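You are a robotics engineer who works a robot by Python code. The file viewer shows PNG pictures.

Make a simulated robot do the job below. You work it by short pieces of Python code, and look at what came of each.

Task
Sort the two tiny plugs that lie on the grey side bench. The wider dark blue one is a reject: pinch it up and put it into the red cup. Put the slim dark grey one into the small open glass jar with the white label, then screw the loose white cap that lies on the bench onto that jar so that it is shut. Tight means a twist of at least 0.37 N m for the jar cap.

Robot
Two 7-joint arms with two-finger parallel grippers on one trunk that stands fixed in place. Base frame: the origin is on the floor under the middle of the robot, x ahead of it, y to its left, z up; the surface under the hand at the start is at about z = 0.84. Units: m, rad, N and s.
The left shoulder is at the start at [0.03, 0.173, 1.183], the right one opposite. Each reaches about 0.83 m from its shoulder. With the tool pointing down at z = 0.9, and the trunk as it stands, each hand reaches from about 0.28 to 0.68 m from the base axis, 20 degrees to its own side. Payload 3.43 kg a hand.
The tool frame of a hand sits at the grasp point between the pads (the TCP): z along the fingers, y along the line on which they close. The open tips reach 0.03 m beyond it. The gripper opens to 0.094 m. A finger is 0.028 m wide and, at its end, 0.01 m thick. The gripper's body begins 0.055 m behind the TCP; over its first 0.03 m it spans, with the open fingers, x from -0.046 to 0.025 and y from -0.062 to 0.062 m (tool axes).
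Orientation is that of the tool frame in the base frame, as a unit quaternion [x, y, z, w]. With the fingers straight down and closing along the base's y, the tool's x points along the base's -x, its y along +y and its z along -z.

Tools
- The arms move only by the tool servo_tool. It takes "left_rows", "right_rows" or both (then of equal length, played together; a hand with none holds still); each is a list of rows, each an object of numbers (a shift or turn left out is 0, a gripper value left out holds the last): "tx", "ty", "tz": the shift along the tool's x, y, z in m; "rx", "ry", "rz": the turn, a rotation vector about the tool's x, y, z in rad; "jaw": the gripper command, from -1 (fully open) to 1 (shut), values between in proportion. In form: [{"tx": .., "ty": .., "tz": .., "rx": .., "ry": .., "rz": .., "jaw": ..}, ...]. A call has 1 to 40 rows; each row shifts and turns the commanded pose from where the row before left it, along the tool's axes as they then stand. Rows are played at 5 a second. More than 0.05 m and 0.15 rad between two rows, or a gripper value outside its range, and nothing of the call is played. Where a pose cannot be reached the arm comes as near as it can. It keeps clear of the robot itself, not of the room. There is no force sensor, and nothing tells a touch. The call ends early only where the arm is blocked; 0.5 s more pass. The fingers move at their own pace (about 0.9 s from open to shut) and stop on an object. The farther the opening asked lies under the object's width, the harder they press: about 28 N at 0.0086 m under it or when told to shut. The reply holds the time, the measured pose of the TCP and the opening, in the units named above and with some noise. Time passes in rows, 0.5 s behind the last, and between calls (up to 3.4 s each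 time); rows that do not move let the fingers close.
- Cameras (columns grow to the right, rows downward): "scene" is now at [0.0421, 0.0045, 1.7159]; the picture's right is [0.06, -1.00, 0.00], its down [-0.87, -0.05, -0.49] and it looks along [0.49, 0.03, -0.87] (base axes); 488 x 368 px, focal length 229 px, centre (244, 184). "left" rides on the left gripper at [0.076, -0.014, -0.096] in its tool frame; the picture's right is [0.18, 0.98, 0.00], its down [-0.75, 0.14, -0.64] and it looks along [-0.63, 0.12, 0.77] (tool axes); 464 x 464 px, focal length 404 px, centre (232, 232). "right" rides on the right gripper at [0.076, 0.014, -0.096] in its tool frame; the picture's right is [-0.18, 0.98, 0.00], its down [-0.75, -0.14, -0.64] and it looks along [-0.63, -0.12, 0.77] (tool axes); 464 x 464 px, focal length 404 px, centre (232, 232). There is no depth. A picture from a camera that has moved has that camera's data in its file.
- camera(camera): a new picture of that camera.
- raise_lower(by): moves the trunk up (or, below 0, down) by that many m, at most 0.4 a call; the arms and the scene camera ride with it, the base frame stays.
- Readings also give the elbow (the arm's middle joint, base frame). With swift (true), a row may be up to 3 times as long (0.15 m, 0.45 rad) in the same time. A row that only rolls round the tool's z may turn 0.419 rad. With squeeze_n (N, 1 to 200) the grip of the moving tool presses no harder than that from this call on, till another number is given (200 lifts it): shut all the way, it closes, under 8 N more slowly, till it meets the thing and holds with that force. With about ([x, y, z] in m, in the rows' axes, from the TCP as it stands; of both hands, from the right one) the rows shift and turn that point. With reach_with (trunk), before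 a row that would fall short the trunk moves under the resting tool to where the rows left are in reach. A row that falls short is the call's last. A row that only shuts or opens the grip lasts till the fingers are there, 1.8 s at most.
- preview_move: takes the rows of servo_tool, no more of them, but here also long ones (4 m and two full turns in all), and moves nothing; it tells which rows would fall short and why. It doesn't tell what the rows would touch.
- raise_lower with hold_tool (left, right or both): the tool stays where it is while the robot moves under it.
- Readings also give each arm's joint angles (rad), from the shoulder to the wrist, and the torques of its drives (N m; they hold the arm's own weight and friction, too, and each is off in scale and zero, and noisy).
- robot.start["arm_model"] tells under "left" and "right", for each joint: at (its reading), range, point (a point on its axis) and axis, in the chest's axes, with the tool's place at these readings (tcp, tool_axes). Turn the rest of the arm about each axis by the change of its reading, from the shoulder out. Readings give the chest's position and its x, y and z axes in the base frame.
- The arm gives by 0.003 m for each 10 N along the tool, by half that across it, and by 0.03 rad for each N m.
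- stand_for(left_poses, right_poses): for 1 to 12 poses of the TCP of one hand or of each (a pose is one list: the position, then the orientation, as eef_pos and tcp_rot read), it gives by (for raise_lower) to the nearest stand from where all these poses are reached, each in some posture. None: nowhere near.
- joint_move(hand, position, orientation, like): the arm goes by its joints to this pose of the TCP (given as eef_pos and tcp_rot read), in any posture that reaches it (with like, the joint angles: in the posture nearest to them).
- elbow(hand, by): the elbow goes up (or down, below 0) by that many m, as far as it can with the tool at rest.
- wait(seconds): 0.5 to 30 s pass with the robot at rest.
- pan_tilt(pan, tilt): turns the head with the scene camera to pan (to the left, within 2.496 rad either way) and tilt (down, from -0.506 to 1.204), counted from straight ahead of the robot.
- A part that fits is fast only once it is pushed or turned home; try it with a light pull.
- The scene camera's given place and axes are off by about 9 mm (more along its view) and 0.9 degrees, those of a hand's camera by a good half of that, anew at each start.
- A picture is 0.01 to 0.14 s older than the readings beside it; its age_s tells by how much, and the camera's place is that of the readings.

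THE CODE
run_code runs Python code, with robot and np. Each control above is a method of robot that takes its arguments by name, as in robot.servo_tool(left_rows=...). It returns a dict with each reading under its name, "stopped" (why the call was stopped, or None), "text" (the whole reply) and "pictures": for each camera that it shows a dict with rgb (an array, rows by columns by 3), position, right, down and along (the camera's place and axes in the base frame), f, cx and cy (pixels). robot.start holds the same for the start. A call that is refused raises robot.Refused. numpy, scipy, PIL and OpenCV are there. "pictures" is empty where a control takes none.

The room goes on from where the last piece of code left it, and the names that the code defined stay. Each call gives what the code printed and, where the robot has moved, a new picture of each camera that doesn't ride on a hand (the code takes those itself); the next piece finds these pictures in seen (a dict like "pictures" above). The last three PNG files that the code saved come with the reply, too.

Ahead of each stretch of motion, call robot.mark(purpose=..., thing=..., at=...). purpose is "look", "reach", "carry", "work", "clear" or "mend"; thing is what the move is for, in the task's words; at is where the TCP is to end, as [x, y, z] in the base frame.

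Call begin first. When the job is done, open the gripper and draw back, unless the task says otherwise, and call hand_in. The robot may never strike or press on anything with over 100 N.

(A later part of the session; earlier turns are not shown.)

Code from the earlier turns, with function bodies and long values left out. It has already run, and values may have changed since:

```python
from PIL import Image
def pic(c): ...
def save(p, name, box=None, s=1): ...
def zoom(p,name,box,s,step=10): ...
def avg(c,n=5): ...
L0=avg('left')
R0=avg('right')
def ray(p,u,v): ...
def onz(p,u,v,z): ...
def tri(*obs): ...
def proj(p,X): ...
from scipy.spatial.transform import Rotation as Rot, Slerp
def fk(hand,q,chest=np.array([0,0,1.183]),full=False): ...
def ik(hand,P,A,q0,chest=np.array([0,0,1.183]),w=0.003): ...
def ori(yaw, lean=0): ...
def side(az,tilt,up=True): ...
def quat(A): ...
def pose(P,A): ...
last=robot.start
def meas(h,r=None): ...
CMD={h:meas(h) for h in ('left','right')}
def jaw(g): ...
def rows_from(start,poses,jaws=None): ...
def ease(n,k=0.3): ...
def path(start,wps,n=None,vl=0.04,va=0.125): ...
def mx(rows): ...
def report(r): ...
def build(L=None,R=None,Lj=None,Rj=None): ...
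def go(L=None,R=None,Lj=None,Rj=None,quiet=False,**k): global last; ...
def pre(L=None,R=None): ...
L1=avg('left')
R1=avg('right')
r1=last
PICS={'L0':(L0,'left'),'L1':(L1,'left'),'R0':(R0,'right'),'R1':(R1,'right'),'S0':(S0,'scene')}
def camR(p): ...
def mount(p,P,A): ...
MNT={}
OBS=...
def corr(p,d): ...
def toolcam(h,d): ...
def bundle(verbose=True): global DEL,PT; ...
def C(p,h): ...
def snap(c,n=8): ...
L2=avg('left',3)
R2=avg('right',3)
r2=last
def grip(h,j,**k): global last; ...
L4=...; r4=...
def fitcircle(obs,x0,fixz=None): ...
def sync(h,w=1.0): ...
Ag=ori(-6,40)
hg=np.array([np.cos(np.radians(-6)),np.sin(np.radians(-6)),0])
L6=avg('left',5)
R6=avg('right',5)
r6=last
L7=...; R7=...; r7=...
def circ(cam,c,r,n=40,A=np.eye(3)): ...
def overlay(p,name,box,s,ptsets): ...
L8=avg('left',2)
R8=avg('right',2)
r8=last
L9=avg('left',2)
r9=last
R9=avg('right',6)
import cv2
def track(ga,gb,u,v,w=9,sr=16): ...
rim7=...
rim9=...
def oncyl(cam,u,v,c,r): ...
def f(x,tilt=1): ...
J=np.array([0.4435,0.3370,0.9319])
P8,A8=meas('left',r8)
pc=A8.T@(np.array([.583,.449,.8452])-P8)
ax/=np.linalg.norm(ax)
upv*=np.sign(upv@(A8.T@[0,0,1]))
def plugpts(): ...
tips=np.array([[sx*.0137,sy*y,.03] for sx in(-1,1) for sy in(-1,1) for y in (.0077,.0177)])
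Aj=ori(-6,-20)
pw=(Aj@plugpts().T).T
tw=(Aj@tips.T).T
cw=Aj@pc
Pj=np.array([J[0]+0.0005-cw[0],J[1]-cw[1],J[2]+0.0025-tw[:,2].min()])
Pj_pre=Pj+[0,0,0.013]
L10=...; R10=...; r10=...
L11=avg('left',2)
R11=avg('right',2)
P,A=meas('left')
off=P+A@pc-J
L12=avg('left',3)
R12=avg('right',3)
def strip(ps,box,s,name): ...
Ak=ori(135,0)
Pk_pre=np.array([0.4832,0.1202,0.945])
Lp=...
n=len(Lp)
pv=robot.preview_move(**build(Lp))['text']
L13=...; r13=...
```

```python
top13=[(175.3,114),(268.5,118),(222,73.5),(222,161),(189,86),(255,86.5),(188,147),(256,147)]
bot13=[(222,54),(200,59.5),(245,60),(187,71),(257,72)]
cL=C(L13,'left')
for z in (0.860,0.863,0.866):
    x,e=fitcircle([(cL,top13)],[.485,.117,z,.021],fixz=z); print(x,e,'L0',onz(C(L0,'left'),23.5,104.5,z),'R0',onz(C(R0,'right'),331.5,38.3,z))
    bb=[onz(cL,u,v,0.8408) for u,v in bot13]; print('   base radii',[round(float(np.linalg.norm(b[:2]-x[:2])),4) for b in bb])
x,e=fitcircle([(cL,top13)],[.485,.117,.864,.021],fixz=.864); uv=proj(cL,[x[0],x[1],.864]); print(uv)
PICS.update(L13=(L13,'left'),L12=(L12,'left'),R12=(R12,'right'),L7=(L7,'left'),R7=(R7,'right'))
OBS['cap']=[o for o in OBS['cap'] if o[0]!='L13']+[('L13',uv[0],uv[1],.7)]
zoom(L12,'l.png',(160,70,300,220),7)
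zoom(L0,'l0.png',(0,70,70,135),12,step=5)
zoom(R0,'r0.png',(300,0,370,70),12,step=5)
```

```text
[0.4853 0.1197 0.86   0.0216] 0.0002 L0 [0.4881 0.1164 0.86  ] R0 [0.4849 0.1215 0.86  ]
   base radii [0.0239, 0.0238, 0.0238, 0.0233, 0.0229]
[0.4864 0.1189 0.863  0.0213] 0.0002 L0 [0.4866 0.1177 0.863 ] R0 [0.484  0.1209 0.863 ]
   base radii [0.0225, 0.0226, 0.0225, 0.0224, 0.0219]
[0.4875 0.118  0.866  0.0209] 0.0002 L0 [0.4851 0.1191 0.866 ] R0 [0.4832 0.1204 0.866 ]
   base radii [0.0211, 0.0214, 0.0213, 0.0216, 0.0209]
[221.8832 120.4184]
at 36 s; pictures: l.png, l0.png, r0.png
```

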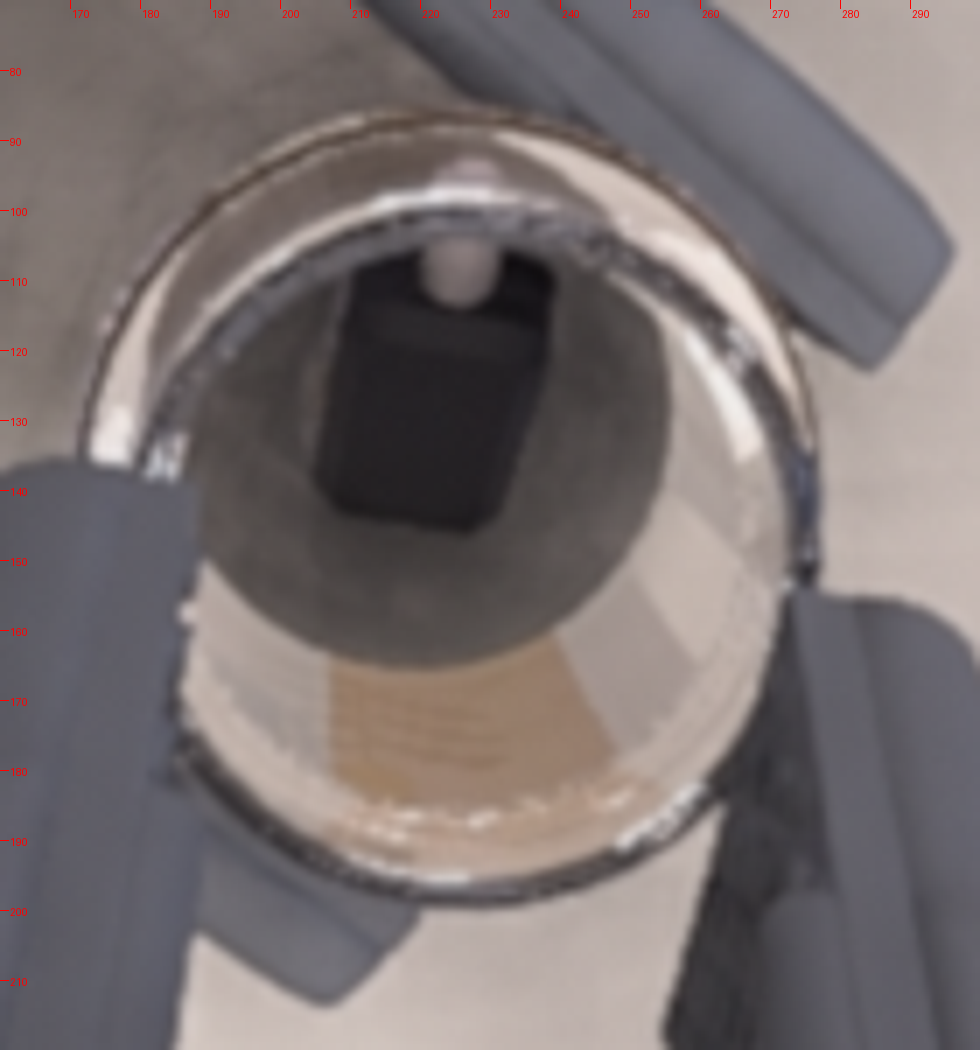

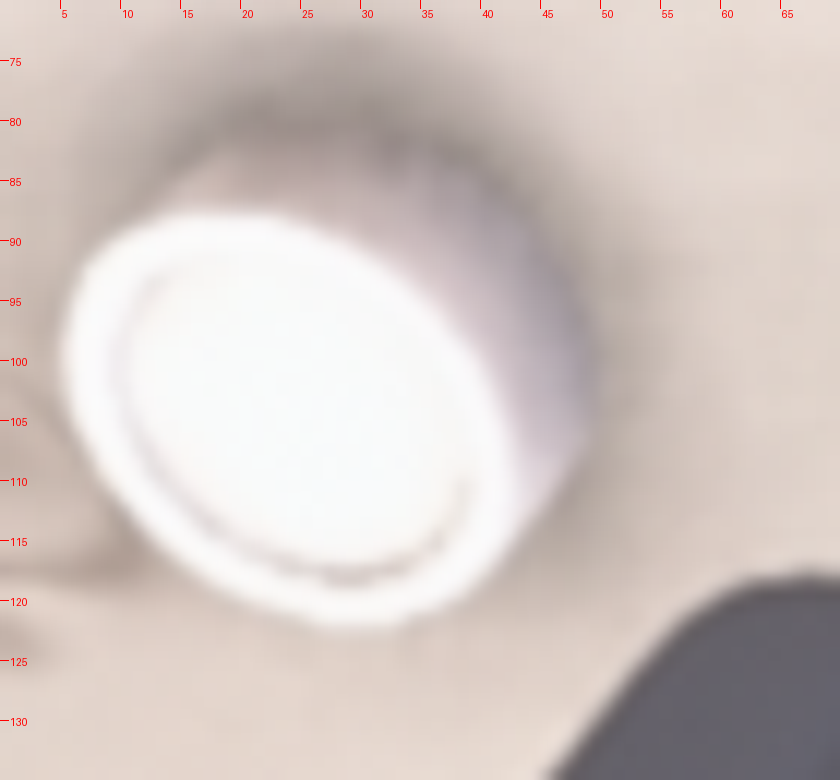

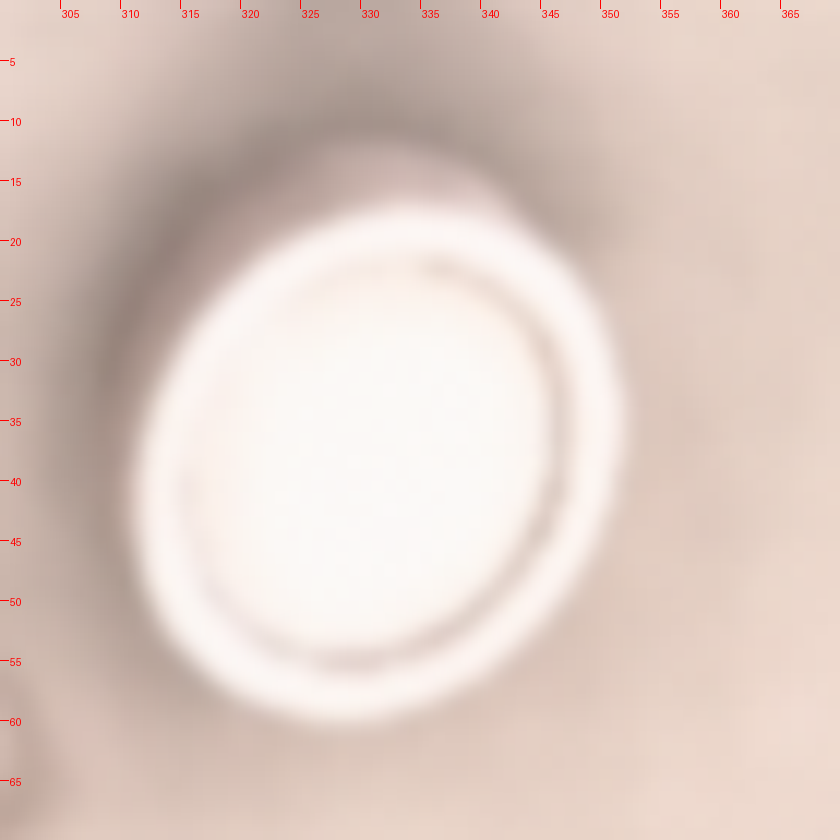

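```python
def centre_px(cam,pts,x0):
    x,e=fitcircle([(cam,pts)],x0,fixz=x0[2]); print('circle',x,e); return proj(cam,[x[0],x[1],x0[2]])
a=centre_px(C(L12,'left'),[(181,135),(275,146),(229,101.5),(227,197.7),(187,178),(258,184.5),(196,113),(262,116),(206,192.5)],[*J,.0177])
b=centre_px(C(R12,'right'),rim9,[*J,.0177])
c=centre_px(C(L0,'left'),[(5,100),(43,111),(18,87.5),(29.5,122.5),(10,113),(35,94)],[.486,.119,.866,.021])
d=centre_px(C(R0,'right'),[(310.7,42),(352.3,35),(335,16.7),(328,60.3),(318,25.5),(346,52)],[.486,.119,.866,.021])
e=centre_px(C(R7,'right'),rim7,[.4409,.3359,.9319,.0177])
OBS['mouth2']=[('L12',*a,.7),('R12',*b,.7)]
OBS['mouth']=[o for o in OBS['mouth'] if o[0]!='R7']+[('R7',*e,.7)]
OBS['cap']=[('L0',*c,.6),('R0',*d,.6),('S0',221.3,191.5,.6),('L13',*uv,.6)]
OBS['greypin']=[o for o in OBS['greypin'] if o[0] not in('L7','R7')]+[('L7',250.8,132.0,.7),('R7',270.8,66,.7)]
s=bundle()
cL=C(L13,'left')
for z in (0.864,0.866):
    x,e=fitcircle([(cL,top13)],[.485,.117,z,.021],fixz=z); print(x,e,[round(float(np.linalg.norm(onz(cL,u,v,0.8408)[:2]-x[:2])),4) for u,v in bot13])
```

```text
circle [0.4426 0.3371 0.9319 0.0178] 0.0003
circle [0.4435 0.337  0.9319 0.0177] 0.0003
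circle [0.4862 0.1197 0.866  0.0219] 0.0005
circle [0.4843 0.1205 0.866  0.0216] 0.0004
circle [0.4408 0.3357 0.9319 0.0176] 0.0003
cost 28.05668059768165 72 finger [0.0135 0.0296 0.0003] max res 3.1
left [ 0.0028 -0.0025  0.0002  0.0029  0.0016 -0.0061] [0.0003 0.0004 0.0009 0.002  0.0018 0.0021]
right [ 0.0025  0.0031 -0.0092 -0.0012  0.0064 -0.003 ] [0.0004 0.0005 0.0009 0.002  0.0023 0.002 ]
scene [ 0.0025 -0.0015  0.0017  0.0017  0.0044  0.0018] [0.0049 0.005  0.0048 0.0053 0.005  0.0056]
blue [0.6086 0.3109 0.8509] [0.8 0.6 1. ]
bluepin [0.5939 0.3317 0.8467] [0.8 0.6 1. ]
grey [0.5813 0.449  0.8496] [1.  0.6 0.7]
greypin [0.5581 0.4519 0.8461] [0.8 0.4 0.6]
mouth [0.4408 0.3355 0.9314] [0.5 0.7 0.6]
cap [0.4864 0.1192 0.8637] [0.5 0.5 1.1]
corner [0.3824 0.5263 0.8405] [1.1 1.8 1.7]
cup [ 0.4723 -0.11    0.948 ] [ 4.9  4.5 12.6]
closedtop [0.6666 0.2494 0.9386] [2.  1.2 1.8]
mouth2 [0.4432 0.337  0.9317] [0.4 0.5 0.7]
[0.4866 0.1187 0.864  0.0212] 0.0002 [0.0221, 0.0223, 0.0222, 0.0222, 0.0216]
[0.4874 0.1181 0.866  0.0209] 0.0002 [0.0212, 0.0215, 0.0214, 0.0217, 0.021]
at 36 s; pictures: none, as the robot has not moved
```

```python
pairs={'left':[(L0,robot.start),(L1,r1),(L2,r2),(L4,r4),(L6,r6),(L7,r7),(L8,r8),(L9,r9),(L10,r10),(L13,r13)],'right':[(R0,robot.start),(R1,r1),(R2,r2),(R6,r6),(R7,r7),(R8,r8),(R9,r9),(R10,r10)]}
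for h in pairs:
    ms=[mount(p,*meas(h,r)) for p,r in pairs[h]]
    Rm=Rot.from_matrix([m[1] for m in ms]); old=MNT[h]
    MNT[h]=(np.mean([m[0] for m in ms],0),Rm.mean().as_matrix())
    print(h,MNT[h][0],old[0],np.std([m[0] for m in ms],0),(Rm*Rm.mean().inv()).as_rotvec().std(0)); print(MNT[h][1].T)
s=bundle()
def tool(p,h):
    t,R=MNT[h]; A=camR(p)@R.T; return p['position']-A@t,A
P,A=tool(L13,'left'); print(P,meas('left')[0],Rot.from_matrix(A@CMD['left'][1].T).as_rotvec())
for p,Ac_ in ((L6,Ag),(L7,Ag),(L10,Aj),(L12,Aj)): print(Rot.from_matrix(tool(p,'left')[1]@Ac_.T).as_rotvec())
```

```text
left [ 0.0752 -0.0147 -0.0963] [ 0.076  -0.0145 -0.0969] [0.0014 0.0009 0.0006] [0.0015 0.0011 0.0016]
[[ 0.1842  0.9829 -0.0005]
 [-0.7542  0.1411 -0.6413]
 [-0.6303  0.1185  0.7673]]
right [ 0.0766  0.0137 -0.0968] [ 0.0768  0.0135 -0.0961] [0.0004 0.0006 0.001 ] [0.0021 0.0016 0.0009]
[[-0.1853  0.9827 -0.0012]
 [-0.754  -0.143  -0.6411]
 [-0.6302 -0.1179  0.7675]]
cost 28.384281305199035 72 finger [0.0135 0.0295 0.0003] max res 2.9
left [ 0.0034 -0.0026 -0.0006  0.0026  0.0012 -0.0054] [0.0003 0.0004 0.0009 0.002  0.0018 0.0021]
right [ 0.002   0.0028 -0.0087 -0.0016  0.0073 -0.0037] [0.0004 0.0005 0.0009 0.002  0.0023 0.002 ]
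scene [ 0.0028 -0.0014  0.001   0.0016  0.0042  0.0018] [0.0049 0.005  0.0048 0.0053 0.005  0.0056]
blue [0.6087 0.3113 0.8508] [0.8 0.6 1. ]
bluepin [0.5939 0.3322 0.8465] [0.8 0.6 1. ]
grey [0.5813 0.4495 0.8493] [1.  0.6 0.7]
greypin [0.558  0.4524 0.8458] [0.8 0.4 0.6]
mouth [0.4406 0.3359 0.9313] [0.5 0.7 0.6]
cap [0.4863 0.1189 0.8631] [0.5 0.5 1.1]
corner [0.3824 0.5272 0.8398] [1.1 1.8 1.7]
cup [ 0.4725 -0.1103  0.9475] [ 4.9  4.5 12.6]
closedtop [0.6668 0.2495 0.9386] [2.  1.2 1.8]
mouth2 [0.443  0.3374 0.9317] [0.4 0.5 0.7]
[0.4861 0.1164 0.9439] [0.4842 0.1181 0.9439] [ 0.0028  0.0061 -0.0034]
[ 0.003   0.0046 -0.0005]
[ 0.0032  0.0052 -0.0014]
[-0.0032  0.0072  0.004 ]
[-0.001   0.0069  0.0029]
at 36 s; pictures: none, as the robot has not moved
```

```python
for h in pairs:
    M=[];y=[]
    for p,r in pairs[h]:
        P,A=meas(h,r); A=camR(p)@MNT[h][1].T
        M.append(np.c_[A,np.eye(3)]); y.append(p['position']-P)
        t0=np.array([.0764,-.0141 if h=='left' else .0141,-.0964])
        qf=fk(h,np.array(r[h+'_joint angles']),np.array(r['chest position']))[0]
        print(h,'cam-derived minus reading',((p['position']-A@t0-P)*1000).round(1),' fk minus reading',((qf-P)*1000).round(1))
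    M=np.vstack(M);y=np.concatenate(y); x=np.linalg.lstsq(M,y,rcond=None)[0]; print(x,(M@x-y).std())
```

```text
left cam-derived minus reading [ 0.8 -1.4  0.7]  fk minus reading [-0.6 -0.1  0.5]
left cam-derived minus reading [0.6 0.4 0.3]  fk minus reading [-0.2 -0.8  0.9]
left cam-derived minus reading [ 1.3 -0.1  0.8]  fk minus reading [-0.2  0.9  0.2]
left cam-derived minus reading [-0.1 -1.2 -0.3]  fk minus reading [ 0.2 -1.1  0.4]
left cam-derived minus reading [ 2.  -2.2  0.9]  fk minus reading [ 2.  -0.2 -1. ]
left cam-derived minus reading [ 0.9 -0.6  1. ]  fk minus reading [0.3 1.5 0.3]
left cam-derived minus reading [ 3.4 -0.3  2.9]  fk minus reading [2.6 1.5 1.3]
left cam-derived minus reading [ 0.7 -1.7 -0.2]  fk minus reading [ 1.5 -0.7  0.1]
left cam-derived minus reading [ 1.  -1.5 -1.9]  fk minus reading [ 1.5 -0.1 -1.4]
left cam-derived minus reading [ 1.5 -0.5 -0.1]  fk minus reading [ 0.7  0.4 -0.4]
[ 0.0762 -0.0147 -0.0954  0.001  -0.0004  0.0013] 0.000888800300056003
right cam-derived minus reading [-0.2 -0.1 -1.2]  fk minus reading [ 0.1 -0.9 -0.2]
right cam-derived minus reading [-1.5  0.1  0.5]  fk minus reading [-1.6 -1.   0.7]
right cam-derived minus reading [-1.5  0.1  0.5]  fk minus reading [-1.9 -1.   0.4]
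right cam-derived minus reading [-1.6 -2.3 -0.4]  fk minus reading [ 0.1 -0.9 -1.3]
right cam-derived minus reading [-0.1  0.1  0.4]  fk minus reading [ 1.3  0.1 -0.2]
right cam-derived minus reading [-0.1  0.1  0.5]  fk minus reading [ 1.8 -0.3 -0.4]
right cam-derived minus reading [-0.1  0.1  0.4]  fk minus reading [ 2.  -0.1 -0.1]
right cam-derived minus reading [0.  0.  0.4]  fk minus reading [ 1.1  0.1 -0.8]
[ 0.0699  0.0176 -0.0883 -0.0074 -0.004   0.0078] 0.0006751722120758719
at 36 s; pictures: none, as the robot has not moved
```

```python
MNT['left']=(np.array([.0762,-.0143,-.0964]),MNT['left'][1]); MNT['right']=(np.array([.0762,.0141,-.0964]),MNT['right'][1])
s=bundle()
cL=C(L13,'left'); x,e=fitcircle([(cL,top13)],[.485,.117,.8645,.021],fixz=.8645); print(x)
P13,A13=tool(L13,'left')
# re-base the tracked command on the camera-derived pose (no motion)
Rb=Rot.from_rotvec([0.0015,0.006,0]).as_matrix()
CMD['left']=(P13.copy(),Rb@CMD['left'][1])
Pk=np.array([x[0],x[1],0.875])
Lp=path(CMD['left'],[(Pk,Ak)],n=6)
robot.mark(purpose='reach',thing='loose white cap',at=Pk.tolist())
go(Lp,Lj=list(np.linspace(jaw(.063),jaw(.054),6)))
L14=avg('left',5); r14=last; cL=C(L14,'left'); print(tool(L14,'left')[0],Rot.from_matrix(tool(L14,'left')[1]@Ak.T).as_rotvec())
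tc=toolcam('left',DEL['left'])
overlay(L14,'l.png',(110,90,350,330),4,[(circ(tc,[0,0,0.0105],.0211),'lime'),(circ(tc,[0,0,0.0345],.0211),'red')])
```

```text
cost 27.154868661234328 72 finger [0.0136 0.0299 0.0004] max res 3.2
left [ 0.0027 -0.0021 -0.0002  0.0035  0.002  -0.005 ] [0.0003 0.0004 0.0009 0.002  0.0018 0.0021]
right [ 0.0015  0.0025 -0.0095 -0.0022  0.0076 -0.0028] [0.0004 0.0005 0.0009 0.002  0.0023 0.002 ]
scene [ 0.0025 -0.0015  0.0014  0.0016  0.0042  0.0019] [0.0049 0.005  0.0048 0.0053 0.005  0.0056]
blue [0.6084 0.311  0.8514] [0.8 0.6 1. ]
bluepin [0.5936 0.3319 0.8472] [0.8 0.6 1. ]
grey [0.5809 0.4491 0.85  ] [1.  0.6 0.7]
greypin [0.5576 0.4519 0.8466] [0.8 0.4 0.6]
mouth [0.4402 0.3357 0.9322] [0.5 0.7 0.6]
cap [0.4862 0.1192 0.8635] [0.5 0.5 1.1]
corner [0.3822 0.5267 0.8408] [1.1 1.8 1.7]
cup [ 0.4716 -0.1098  0.949 ] [ 4.9  4.5 12.6]
closedtop [0.6662 0.2495 0.939 ] [2.  1.2 1.8]
mouth2 [0.4429 0.3371 0.9326] [0.4 0.5 0.7]
[0.4867 0.1187 0.8645 0.0212]
t 37.9 stopped None chest [0.001, 0.0002, 1.1836]
left [0.4841 0.121  0.876 ] err mm [-2.6  2.3  1. ] rot err [ 0.004 -0.006  0.001] gap 0.0538 
   q [-0.52, 1.18, -0.686, 1.676, 0.572, 0.529, 2.035] tau [-5.67, -13.97, -1.89, -3.29, -0.02, -0.01, 0.02] elbow [0.3098, 0.0822, 1.3214]
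right [0.4347 0.3258 0.8882] err mm [ 1.1 -0.6 -0.1] rot err [-0.002 -0.002  0.001] gap 0.0449 
   q [0.031, 1.96, 0.792, 1.436, -0.579, -0.756, 2.021] tau [-4.06, -12.33, 7.14, 1.46, -0.68, -0.51, -0.12] elbow [0.3199, -0.1093, 1.054]
[0.4867 0.1184 0.8756] [ 0.0052 -0.0048  0.0023]
at 38 s; pictures: scene, l.png
```

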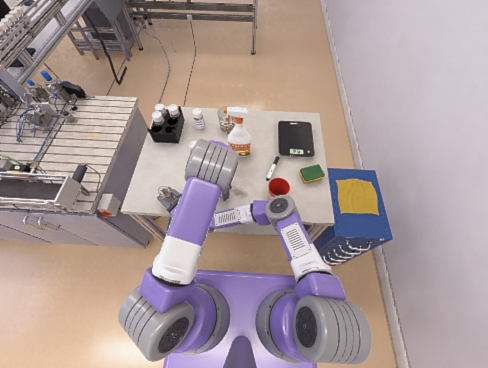

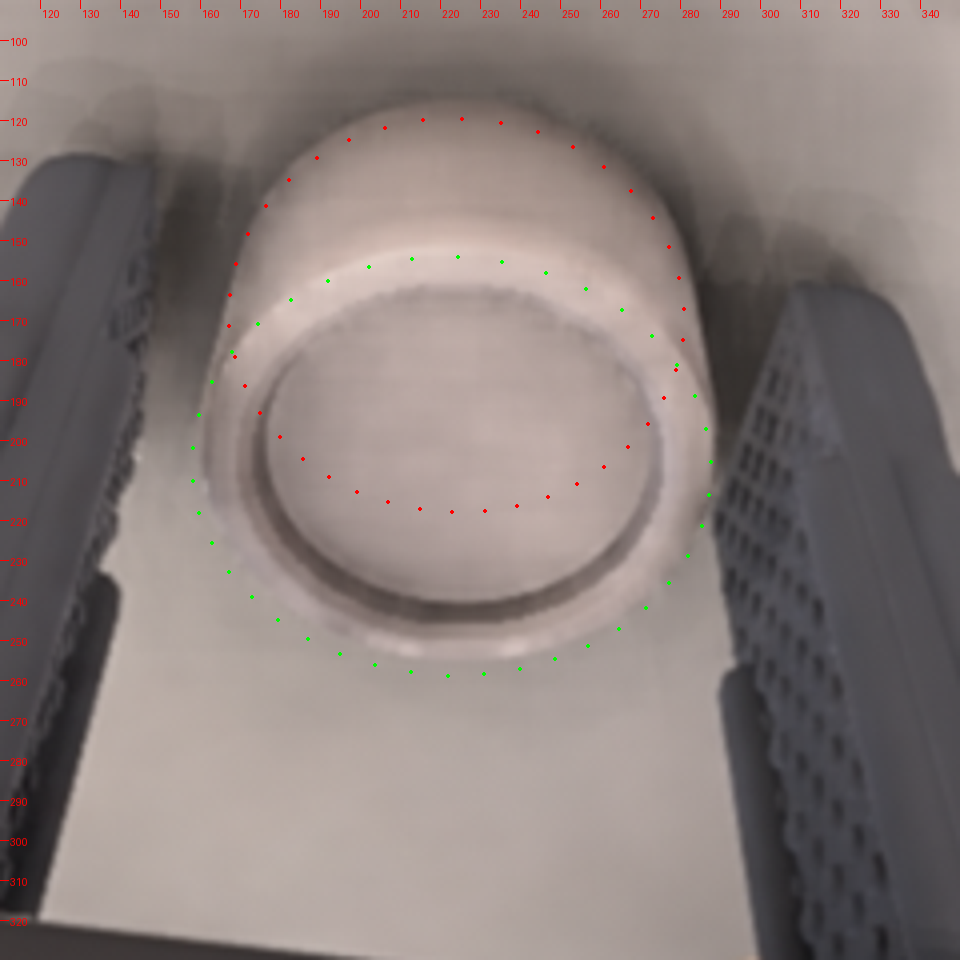

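```python
grip('left',1,squeeze_n=200)
L15=avg('left',6); r15=last
print(tool(L15,'left')[0],Rot.from_matrix(tool(L15,'left')[1]@Ak.T).as_rotvec())
overlay(L15,'l.png',(130,95,320,285),5.2,[(circ(tc,[0,0,0.0115],.0211),'lime'),(circ(tc,[0,0,0.035],.0211),'red')])
```

```text
t 38.8 stopped None chest [0.001, 0.0002, 1.1836]
left [0.4841 0.1209 0.876 ] err mm [-2.6  2.2  1. ] rot err [ 0.004 -0.006  0.001] gap 0.0424 
   q [-0.52, 1.18, -0.686, 1.676, 0.572, 0.529, 2.035] tau [-5.86, -13.9, -1.85, -2.99, -0.03, 0.0, 0.02] elbow [0.3098, 0.0822, 1.3214]
right [0.4347 0.3258 0.8882] err mm [ 1.1 -0.6 -0.1] rot err [-0.002 -0.002  0.001] gap 0.0449 
   q [0.031, 1.96, 0.792, 1.436, -0.579, -0.756, 2.021] tau [-4.48, -12.51, 7.67, 1.13, -0.67, -0.59, -0.11] elbow [0.3199, -0.1093, 1.054]
[0.4867 0.1183 0.8756] [ 0.0052 -0.005   0.0021]
at 39 s; pictures: scene, l.png
```

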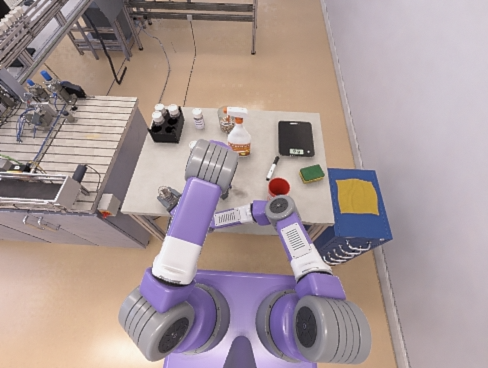

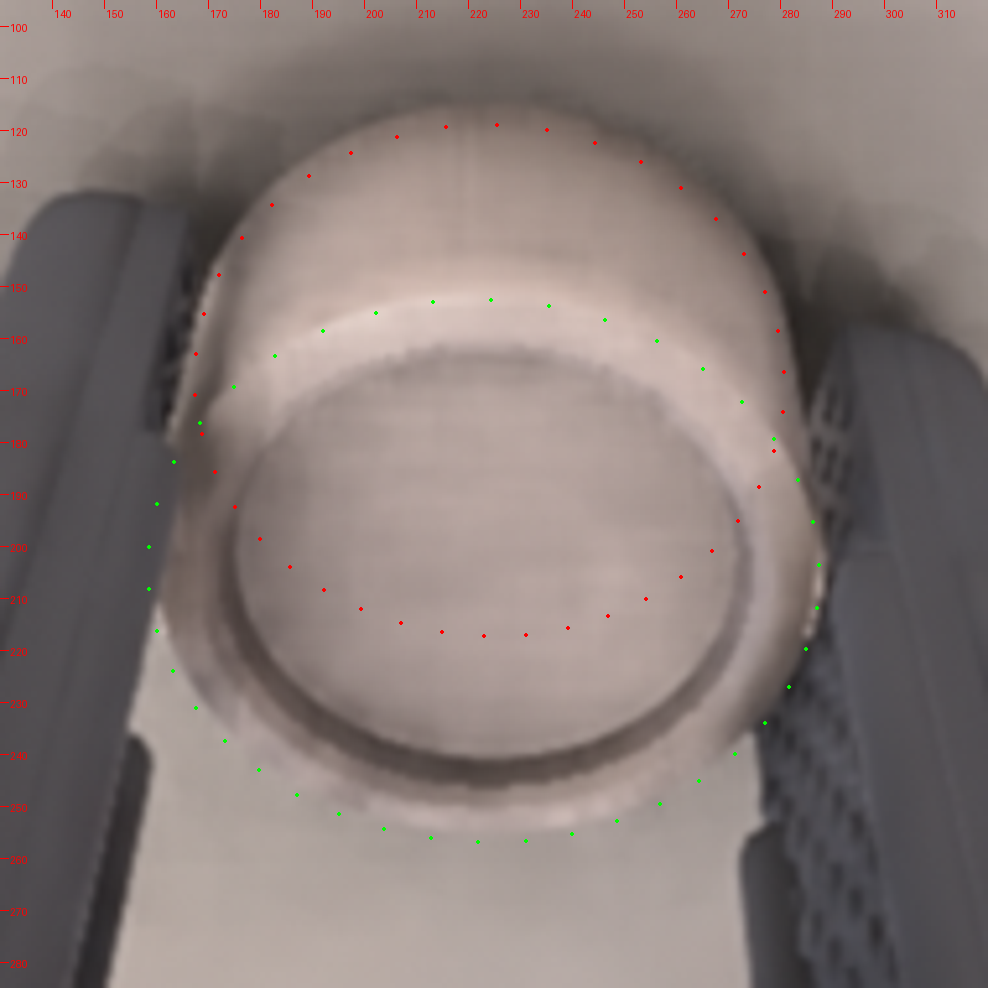

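```python
J=np.array([0.4430,0.3372,0.9321])
Y0=170
capo=np.array([0.0008,0.0002,0])
def over(yaw,z,c=None):
    A=ori(yaw,0); c=J if c is None else c
    return (np.array([c[0],c[1],z])-A@capo,A)
Lp=path(CMD['left'],[([0.488,0.122,0.925],ori(138,0)),([0.492,0.20,0.99],ori(150,0)),([0.472,0.305,0.998],ori(164,0)),over(Y0,0.978)],vl=0.028)
print(len(Lp))
ext=[over(Y0,0.953)]+[over(Y0-30*k,0.953-0.0004*k) for k in range(1,15)]
pre(Lp+ext)
```

```text
15
left hand would fall short: row 29, 30 (row 29: joint 7 at its end (1 is at the shoulder); short by 0.001 m and 0.279 rad; another posture of the arm reaches the last pose; with reach_with the robot looks for a place from which the rows are in reach)
at 39 s; pictures: scene
```

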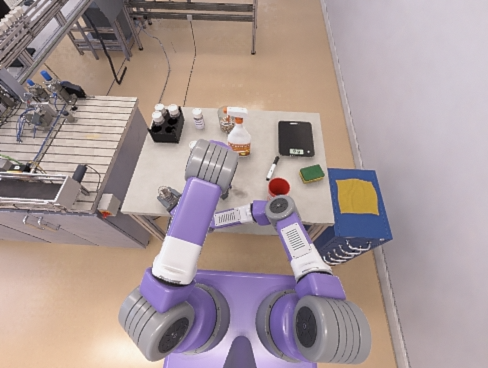

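```python
for Y in (200,190,180):
    Lp=path(CMD['left'],[([0.488,0.122,0.925],ori(141,0)),([0.492,0.20,0.99],ori(160,0)),([0.472,0.305,0.998],ori(Y-8,0)),over(Y,0.978)],vl=0.028)
    pv=robot.preview_move(**build(Lp+[over(Y,0.953)]))['text']; print(Y,len(Lp),pv)
Y0=180
if 'every row is in reach' in pv:
    robot.mark(purpose='carry',thing='white cap to the glass jar',at=[J[0],J[1],0.953])
    go(Lp)
    L16=avg('left',5); R16=avg('right',5); r16=last
    P,A=tool(L16,'left'); print(P,Rot.from_matrix(A@CMD['left'][1].T).as_rotvec())
    cL=C(L16,'left'); cR=C(R16,'right'); cb=P+A@(capo+[0,0,0.035]); print('cap bottom off',cb-J)
    overlay(L16,'l.png',(110,40,350,290),4,[(circ(cL,J,.0177),'lime'),(circ(tc,capo+[0,0,0.035],.0213),'red')])
    overlay(R16,'r.png',(100,0,320,160),5,[(circ(cR,J,.0177),'lime'),(circ(cR,cb,.0213),'red')])
```

```text
200 16 every row is in reach
190 15 every row is in reach
180 15 every row is in reach
t 42.3 stopped None chest [0.001, 0.0002, 1.1836]
left [0.439  0.3384 0.9765] err mm [-3.2  1.  -1.5] rot err [ 0.002 -0.006 -0.006] gap 0.0424 
   q [-0.349, 0.874, -1.033, 1.801, 0.634, 0.719, 2.253] tau [-5.72, -10.99, -2.86, -3.71, -0.11, 0.12, 0.09] elbow [0.2837, 0.1834, 1.3857]
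right [0.4347 0.3258 0.8882] err mm [ 1.1 -0.6 -0.1] rot err [-0.002 -0.002  0.003] gap 0.0447 
   q [0.031, 1.96, 0.792, 1.436, -0.581, -0.756, 2.021] tau [-4.53, -12.1, 7.18, 0.81, -0.77, -0.55, -0.07] elbow [0.3199, -0.1093, 1.054]
[0.4415 0.337  0.9777] [-0.0003 -0.0044 -0.0046]
cap bottom off [-0.0006 -0.0004  0.0106]
at 42 s; pictures: scene, l.png, r.png
```

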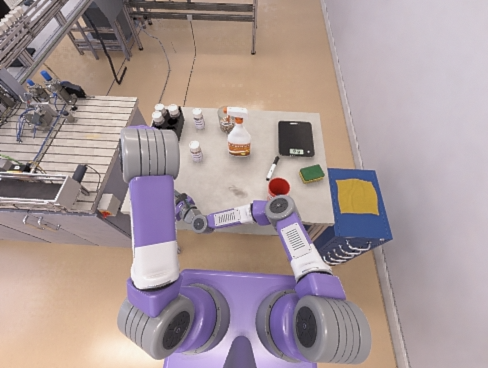

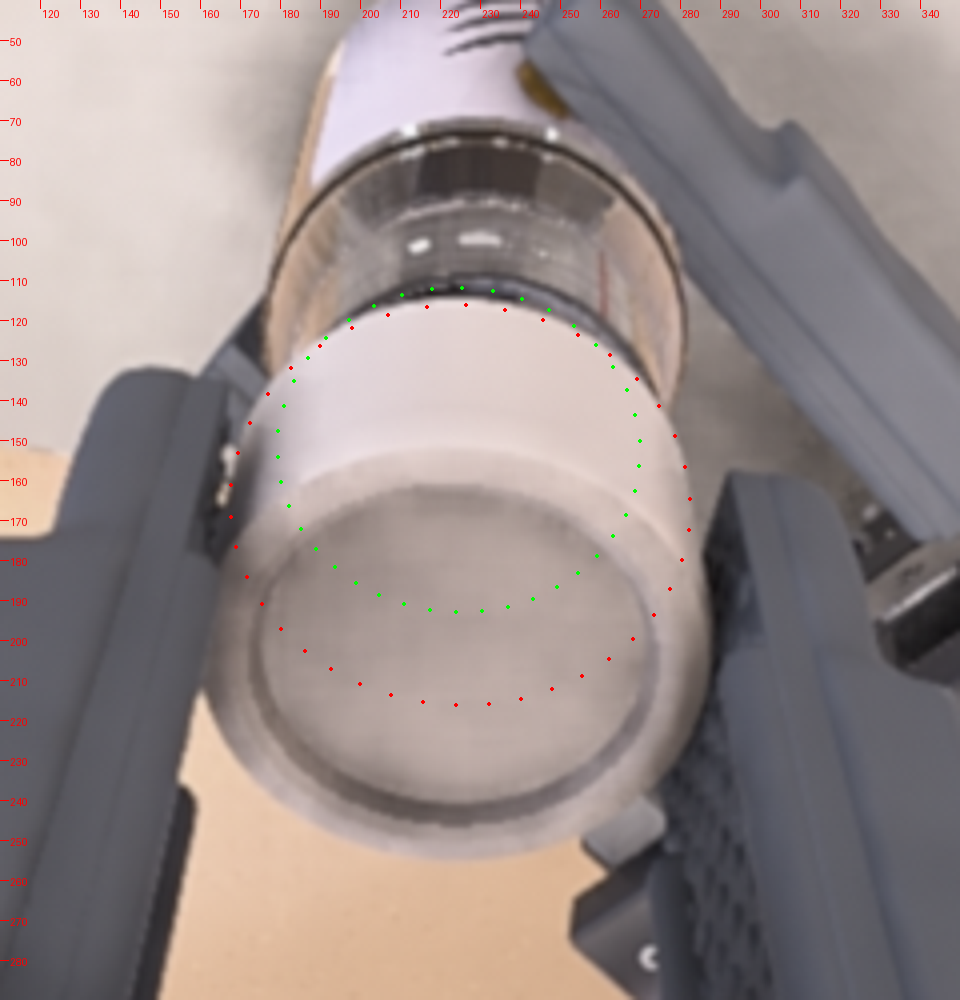

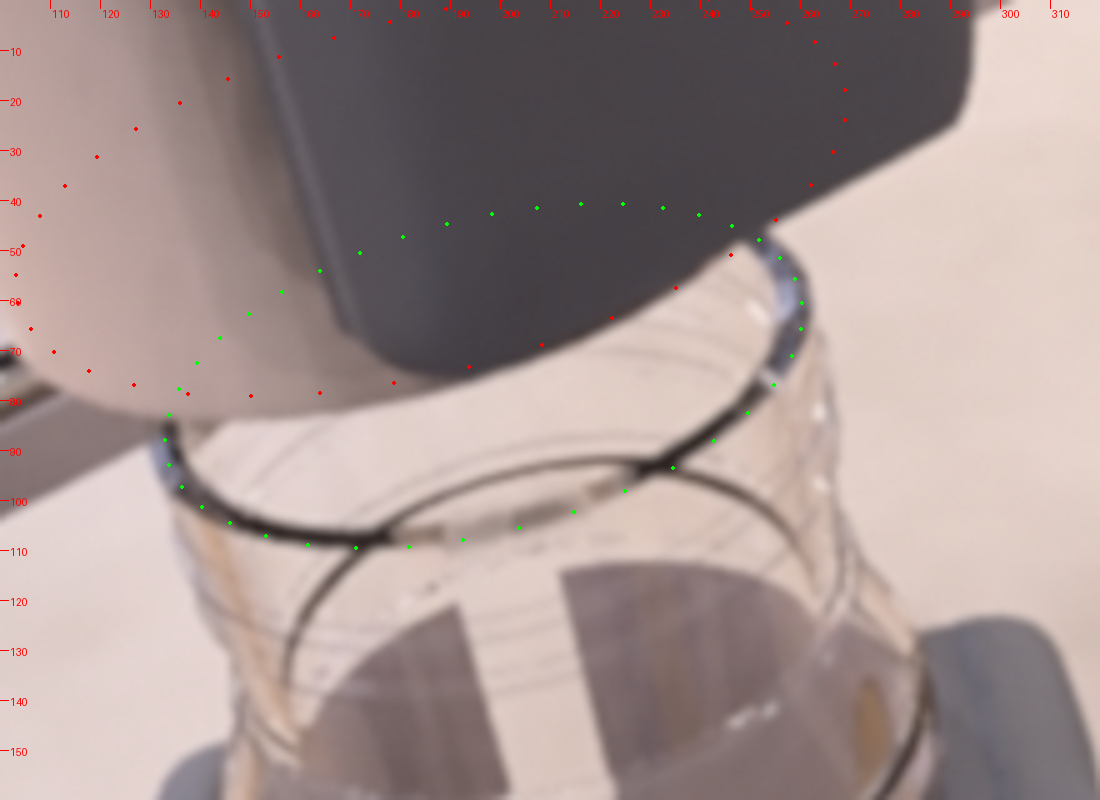

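```python
Jc=J+[0.0005,-0.0012,0]
def gray(p): return cv2.cvtColor(p['rgb'].astype(np.uint8),cv2.COLOR_RGB2GRAY)
LOG=[]
def look(tag):
    l=avg('left',3); r=avg('right',3); P,A=tool(l,'left'); Pr,Ar=tool(r,'right')
    LOG.append(dict(tag=tag,l=l,r=r,read=last,P=P,A=A,cmd=CMD['left'],Pr=Pr,Ar=Ar))
    print(tag,'cam pose err mm',((P-CMD['left'][0])*1000).round(1),'rot',Rot.from_matrix(A@CMD['left'][1].T).as_rotvec().round(4),'z',P[2].round(4),'tauL',last['left_joint torques'],'tauR',last['right_joint torques'],'gaps',last['left_finger_gap'],last['right_finger_gap'],'j7',last['left_joint angles'][6])
    return l,r
Lp=path(CMD['left'],[over(Y0,0.972,Jc),over(Y0,0.956,Jc)],n=6)
go(Lp,quiet=True)
l,r=look('z956')
P,A=LOG[-1]['P'],LOG[-1]['A']; cb=P+A@(capo+[0,0,0.0363]); cR=C(r,'right')
overlay(r,'r.png',(80,0,340,230),4.3,[(circ(cR,cb,.0213),'red')])
strip([L16,l],(110,40,350,290),2.8,'l.png')
```

```text
z956 cam pose err mm [-0.7 -0.   0.4] rot [ 0.0033 -0.004  -0.0047] z 0.9564 tauL [-4.9, -11.56, -2.46, -2.59, -0.14, 0.34, 0.01] tauR [-3.44, -13.31, 7.55, 0.87, -0.67, -1.01, 0.0] gaps 0.0424 0.0449 j7 2.234
at 44 s; pictures: scene, r.png, l.png
```

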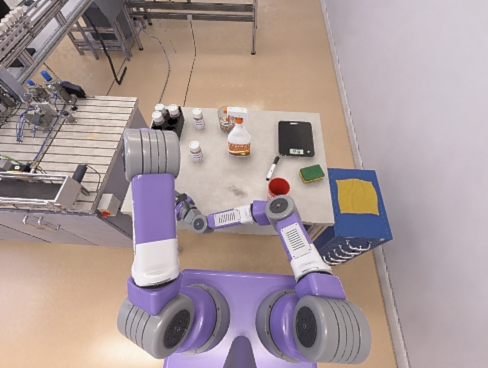

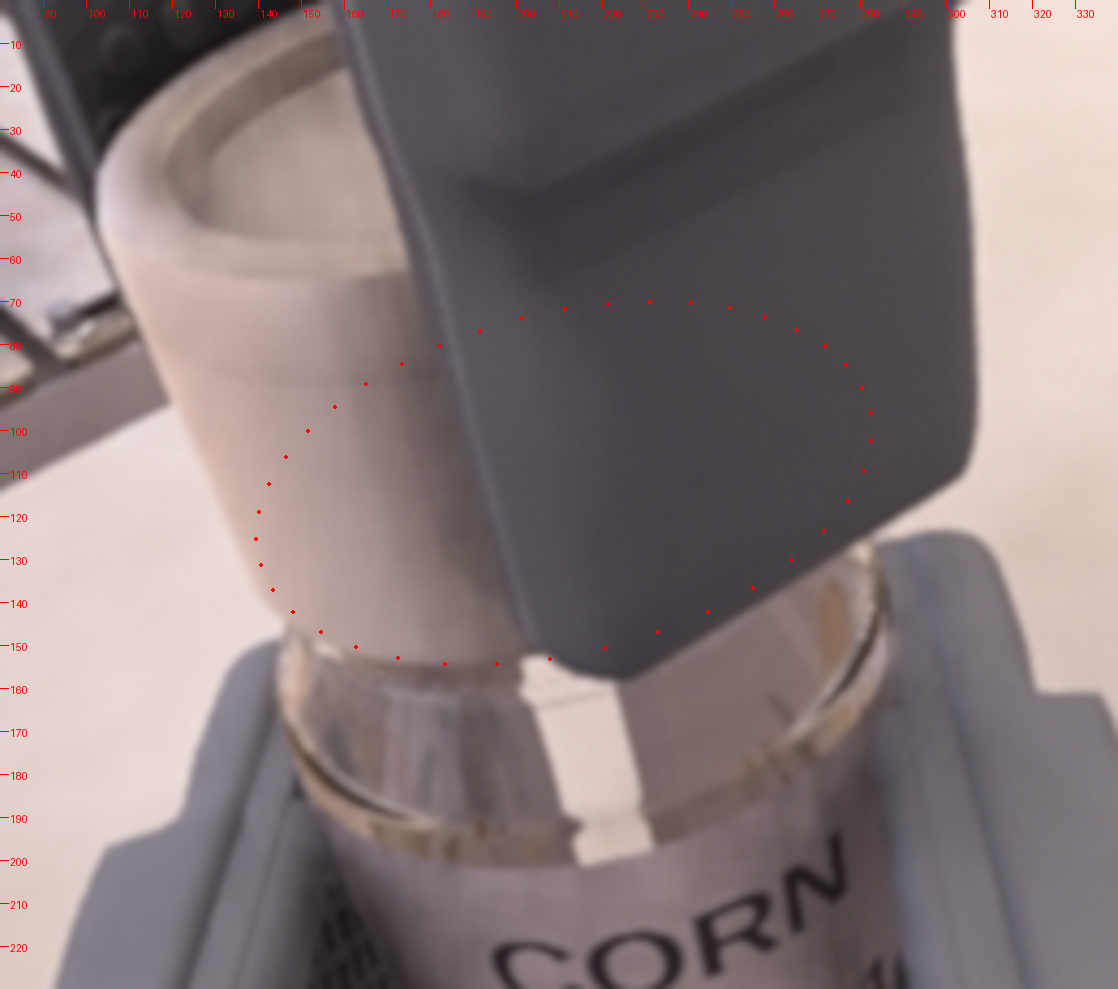

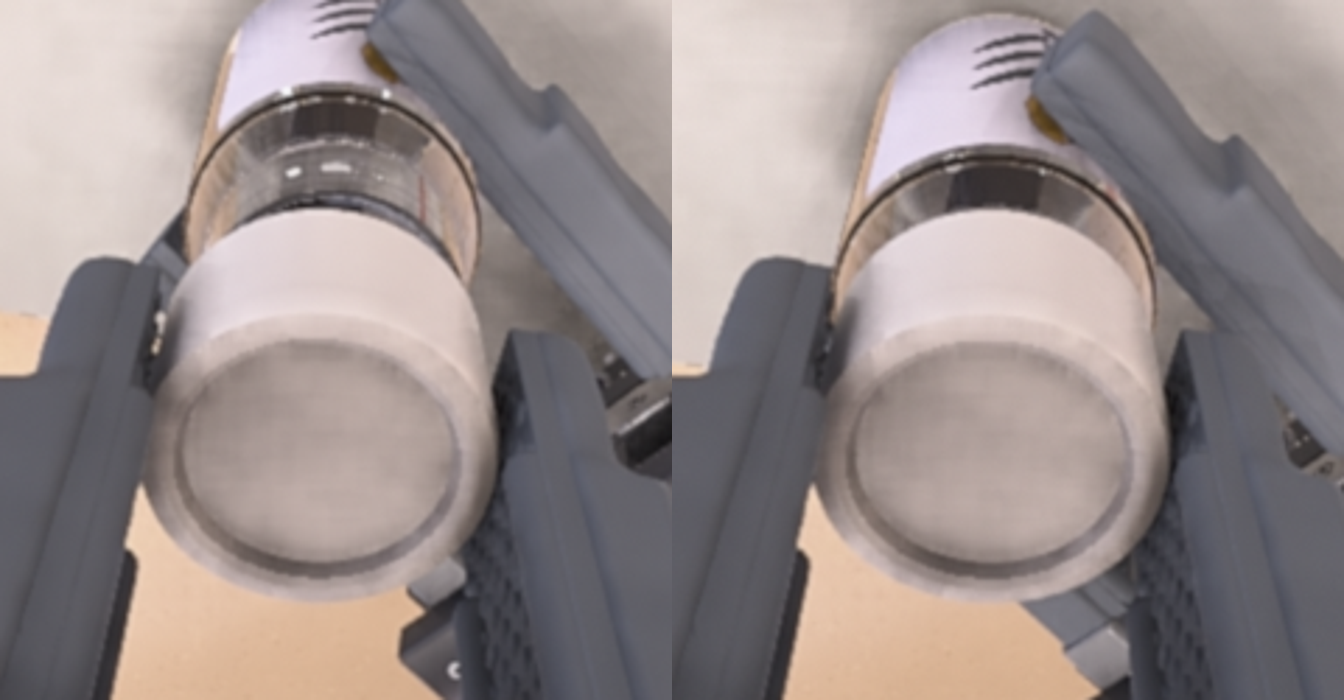

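```python
capo=np.array([0.0008,0.0001,0])
def zof(turn): return 0.956-0.0008*min(1,turn/20)-0.003*turn/360
TURN=0.0
def screw(d,n,**k):
    global TURN
    u=ease(n,0.12) if n>6 else np.arange(1,n+1)/n
    Lp=[over(Y0-(TURN+d*x),zof(TURN+d*x),Jc) for x in u]
    r=go(Lp,quiet=True,**k); TURN+=d; return r
robot.mark(purpose='work',thing='screw the white cap onto the glass jar',at=[Jc[0],Jc[1],0.952])
screw(180,25,R=[CMD['right']]*25,Rj=[1.0]*25,squeeze_n=200)
l,r=look('t180')
strip([LOG[0]['r'],r],(80,0,340,300),2.7,'r.png'); strip([LOG[0]['l'],l],(110,40,350,290),2.8,'l.png')
print([track(gray(LOG[0]['r']),gray(r),u,v) for u,v in [(205,226),(250,215),(203,254),(258,246)]])
```

```text
t180 cam pose err mm [0.7 0.9 0.1] rot [-0.0044 -0.0068 -0.0018] z 0.9538 tauL [-3.57, -12.45, 1.05, -3.01, -0.31, 0.2, -0.02] tauR [-4.36, -13.63, 7.57, 0.38, -0.7, -0.82, -0.08] gaps 0.0424 0.0449 j7 -0.148
[(0.0, 0.0, 1.0), (0.0, 0.0, 1.0), (0.0, 0.0, 0.99), (0.0, 0.0, 0.99)]
at 49 s; pictures: scene, r.png, l.png
```

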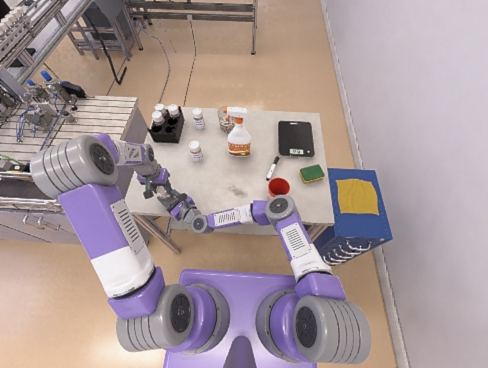

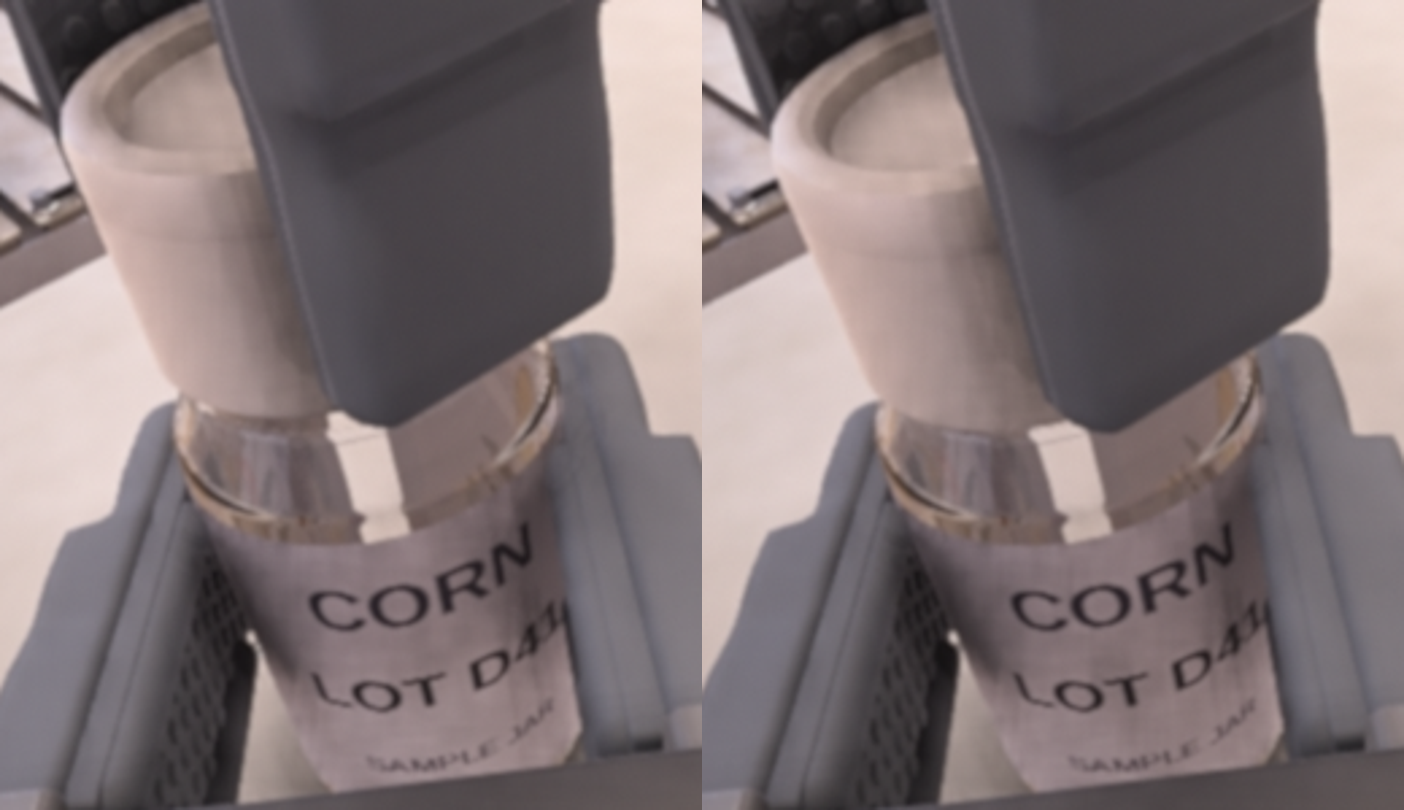

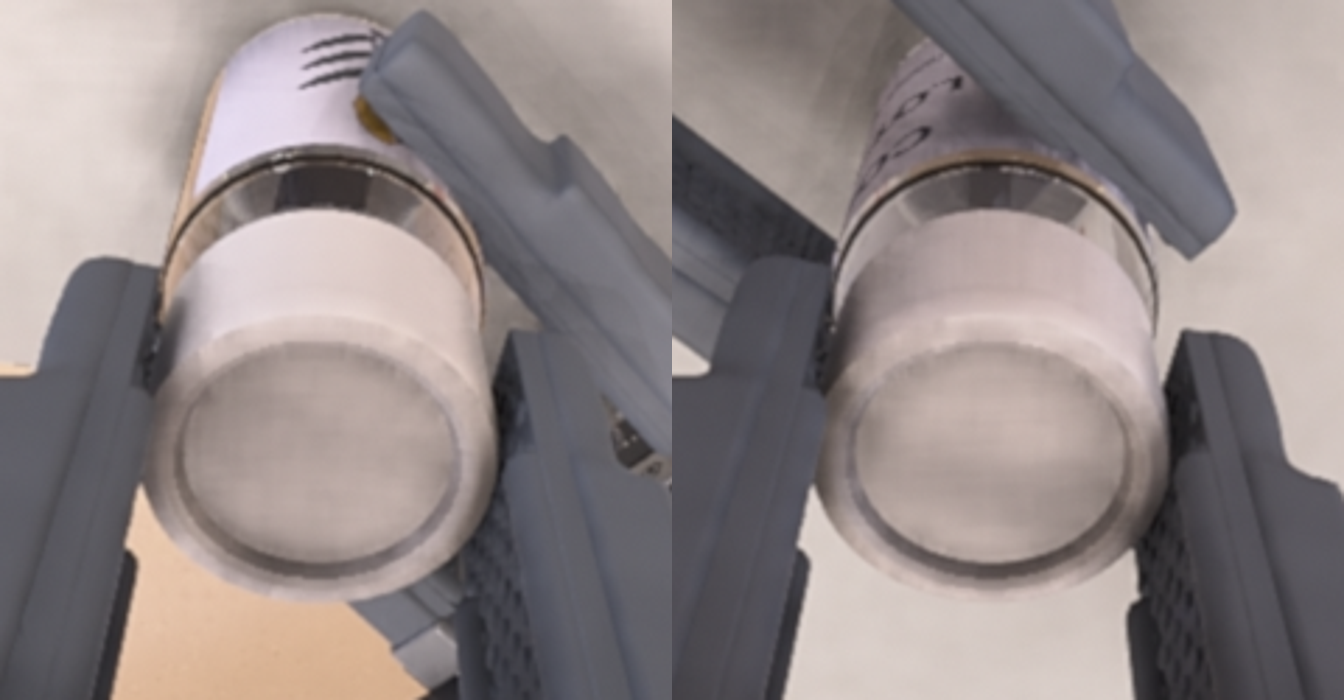

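```python
def zof(turn): return 0.956-0.0008*min(1,turn/20)-0.003*turn/360-0.0005*max(0,turn-180)/180
screw(75,11,squeeze_n=18)
l,r=look('t%d'%TURN)
while TURN<360 and last['stopped'] is None and abs(last['left_joint torques'][6])<0.16:
    screw(15,2); l,r=look('t%d'%TURN)
strip([LOG[1]['r'],r],(80,0,340,300),2.7,'r.png'); strip([LOG[1]['l'],l],(110,40,350,290),2.8,'l.png')
print([track(gray(LOG[0]['r']),gray(r),u,v) for u,v in [(205,226),(250,215),(203,254),(258,246)]])
```

```text
t255 cam pose err mm [-1.1  0.4  0.6] rot [-0.0032 -0.0069  0.0009] z 0.9535 tauL [-3.11, -13.07, 1.39, -2.49, -0.3, 0.74, -0.05] tauR [-3.18, -13.44, 7.53, -0.58, -0.42, -1.13, 0.1] gaps 0.0424 0.0449 j7 -1.213
t270 cam pose err mm [-1.5  0.5  0.3] rot [-0.0026 -0.0065 -0.0023] z 0.953 tauL [-3.69, -12.22, 2.04, -1.99, -0.17, 0.82, -0.04] tauR [-3.23, -13.95, 7.32, -0.21, -0.34, -1.11, 0.08] gaps 0.0424 0.0449 j7 -1.435
t285 cam pose err mm [-1.1  1.4 -0.2] rot [-0.0026 -0.0024 -0.0009] z 0.9523 tauL [-3.34, -12.73, 2.26, -1.78, -0.14, 0.63, -0.05] tauR [-2.9, -13.11, 7.64, 0.14, -0.61, -1.09, 0.06] gaps 0.0424 0.0449 j7 -1.66
t300 cam pose err mm [-1.   1.3  0.7] rot [-0.0016 -0.0033 -0.0045] z 0.953 tauL [-3.52, -12.13, 2.55, -2.45, -0.11, 0.56, -0.02] tauR [-3.28, -13.87, 7.87, -0.41, -0.44, -0.86, 0.1] gaps 0.0424 0.0449 j7 -1.892
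t315 cam pose err mm [ 0.1  0.4 -0.6] rot [-0.     -0.0007 -0.0018] z 0.9516 tauL [-3.56, -12.06, 3.34, -2.28, -0.07, 0.41, -0.03] tauR [-3.51, -13.49, 7.82, -0.22, -0.54, -0.98, -0.12] gaps 0.0424 0.0449 j7 -2.119
t330 cam pose err mm [0.3 1.  0.9] rot [ 0.0003 -0.0016 -0.0035] z 0.9529 tauL [-3.88, -12.49, 3.22, -2.5, -0.07, 0.46, -0.04] tauR [-4.1, -13.49, 7.66, -0.24, -0.44, -0.81, -0.01] gaps 0.0424 0.0449 j7 -2.354
t345 cam pose err mm [0.  1.1 1.6] rot [-0.0025 -0.0056  0.0081] z 0.9535 tauL [-3.04, -12.87, 2.81, -1.78, -0.52, 0.87, -0.37] tauR [-2.8, -13.23, 7.87, -0.12, -0.46, -0.97, 0.0] gaps 0.0424 0.0449 j7 -2.585
[(0.0, 0.0, 1.0), (0.0, 0.0, 1.0), (0.0, 0.0, 0.99), (0.0, 0.0, 0.99)]
at 56 s; pictures: scene, r.png, l.png
```

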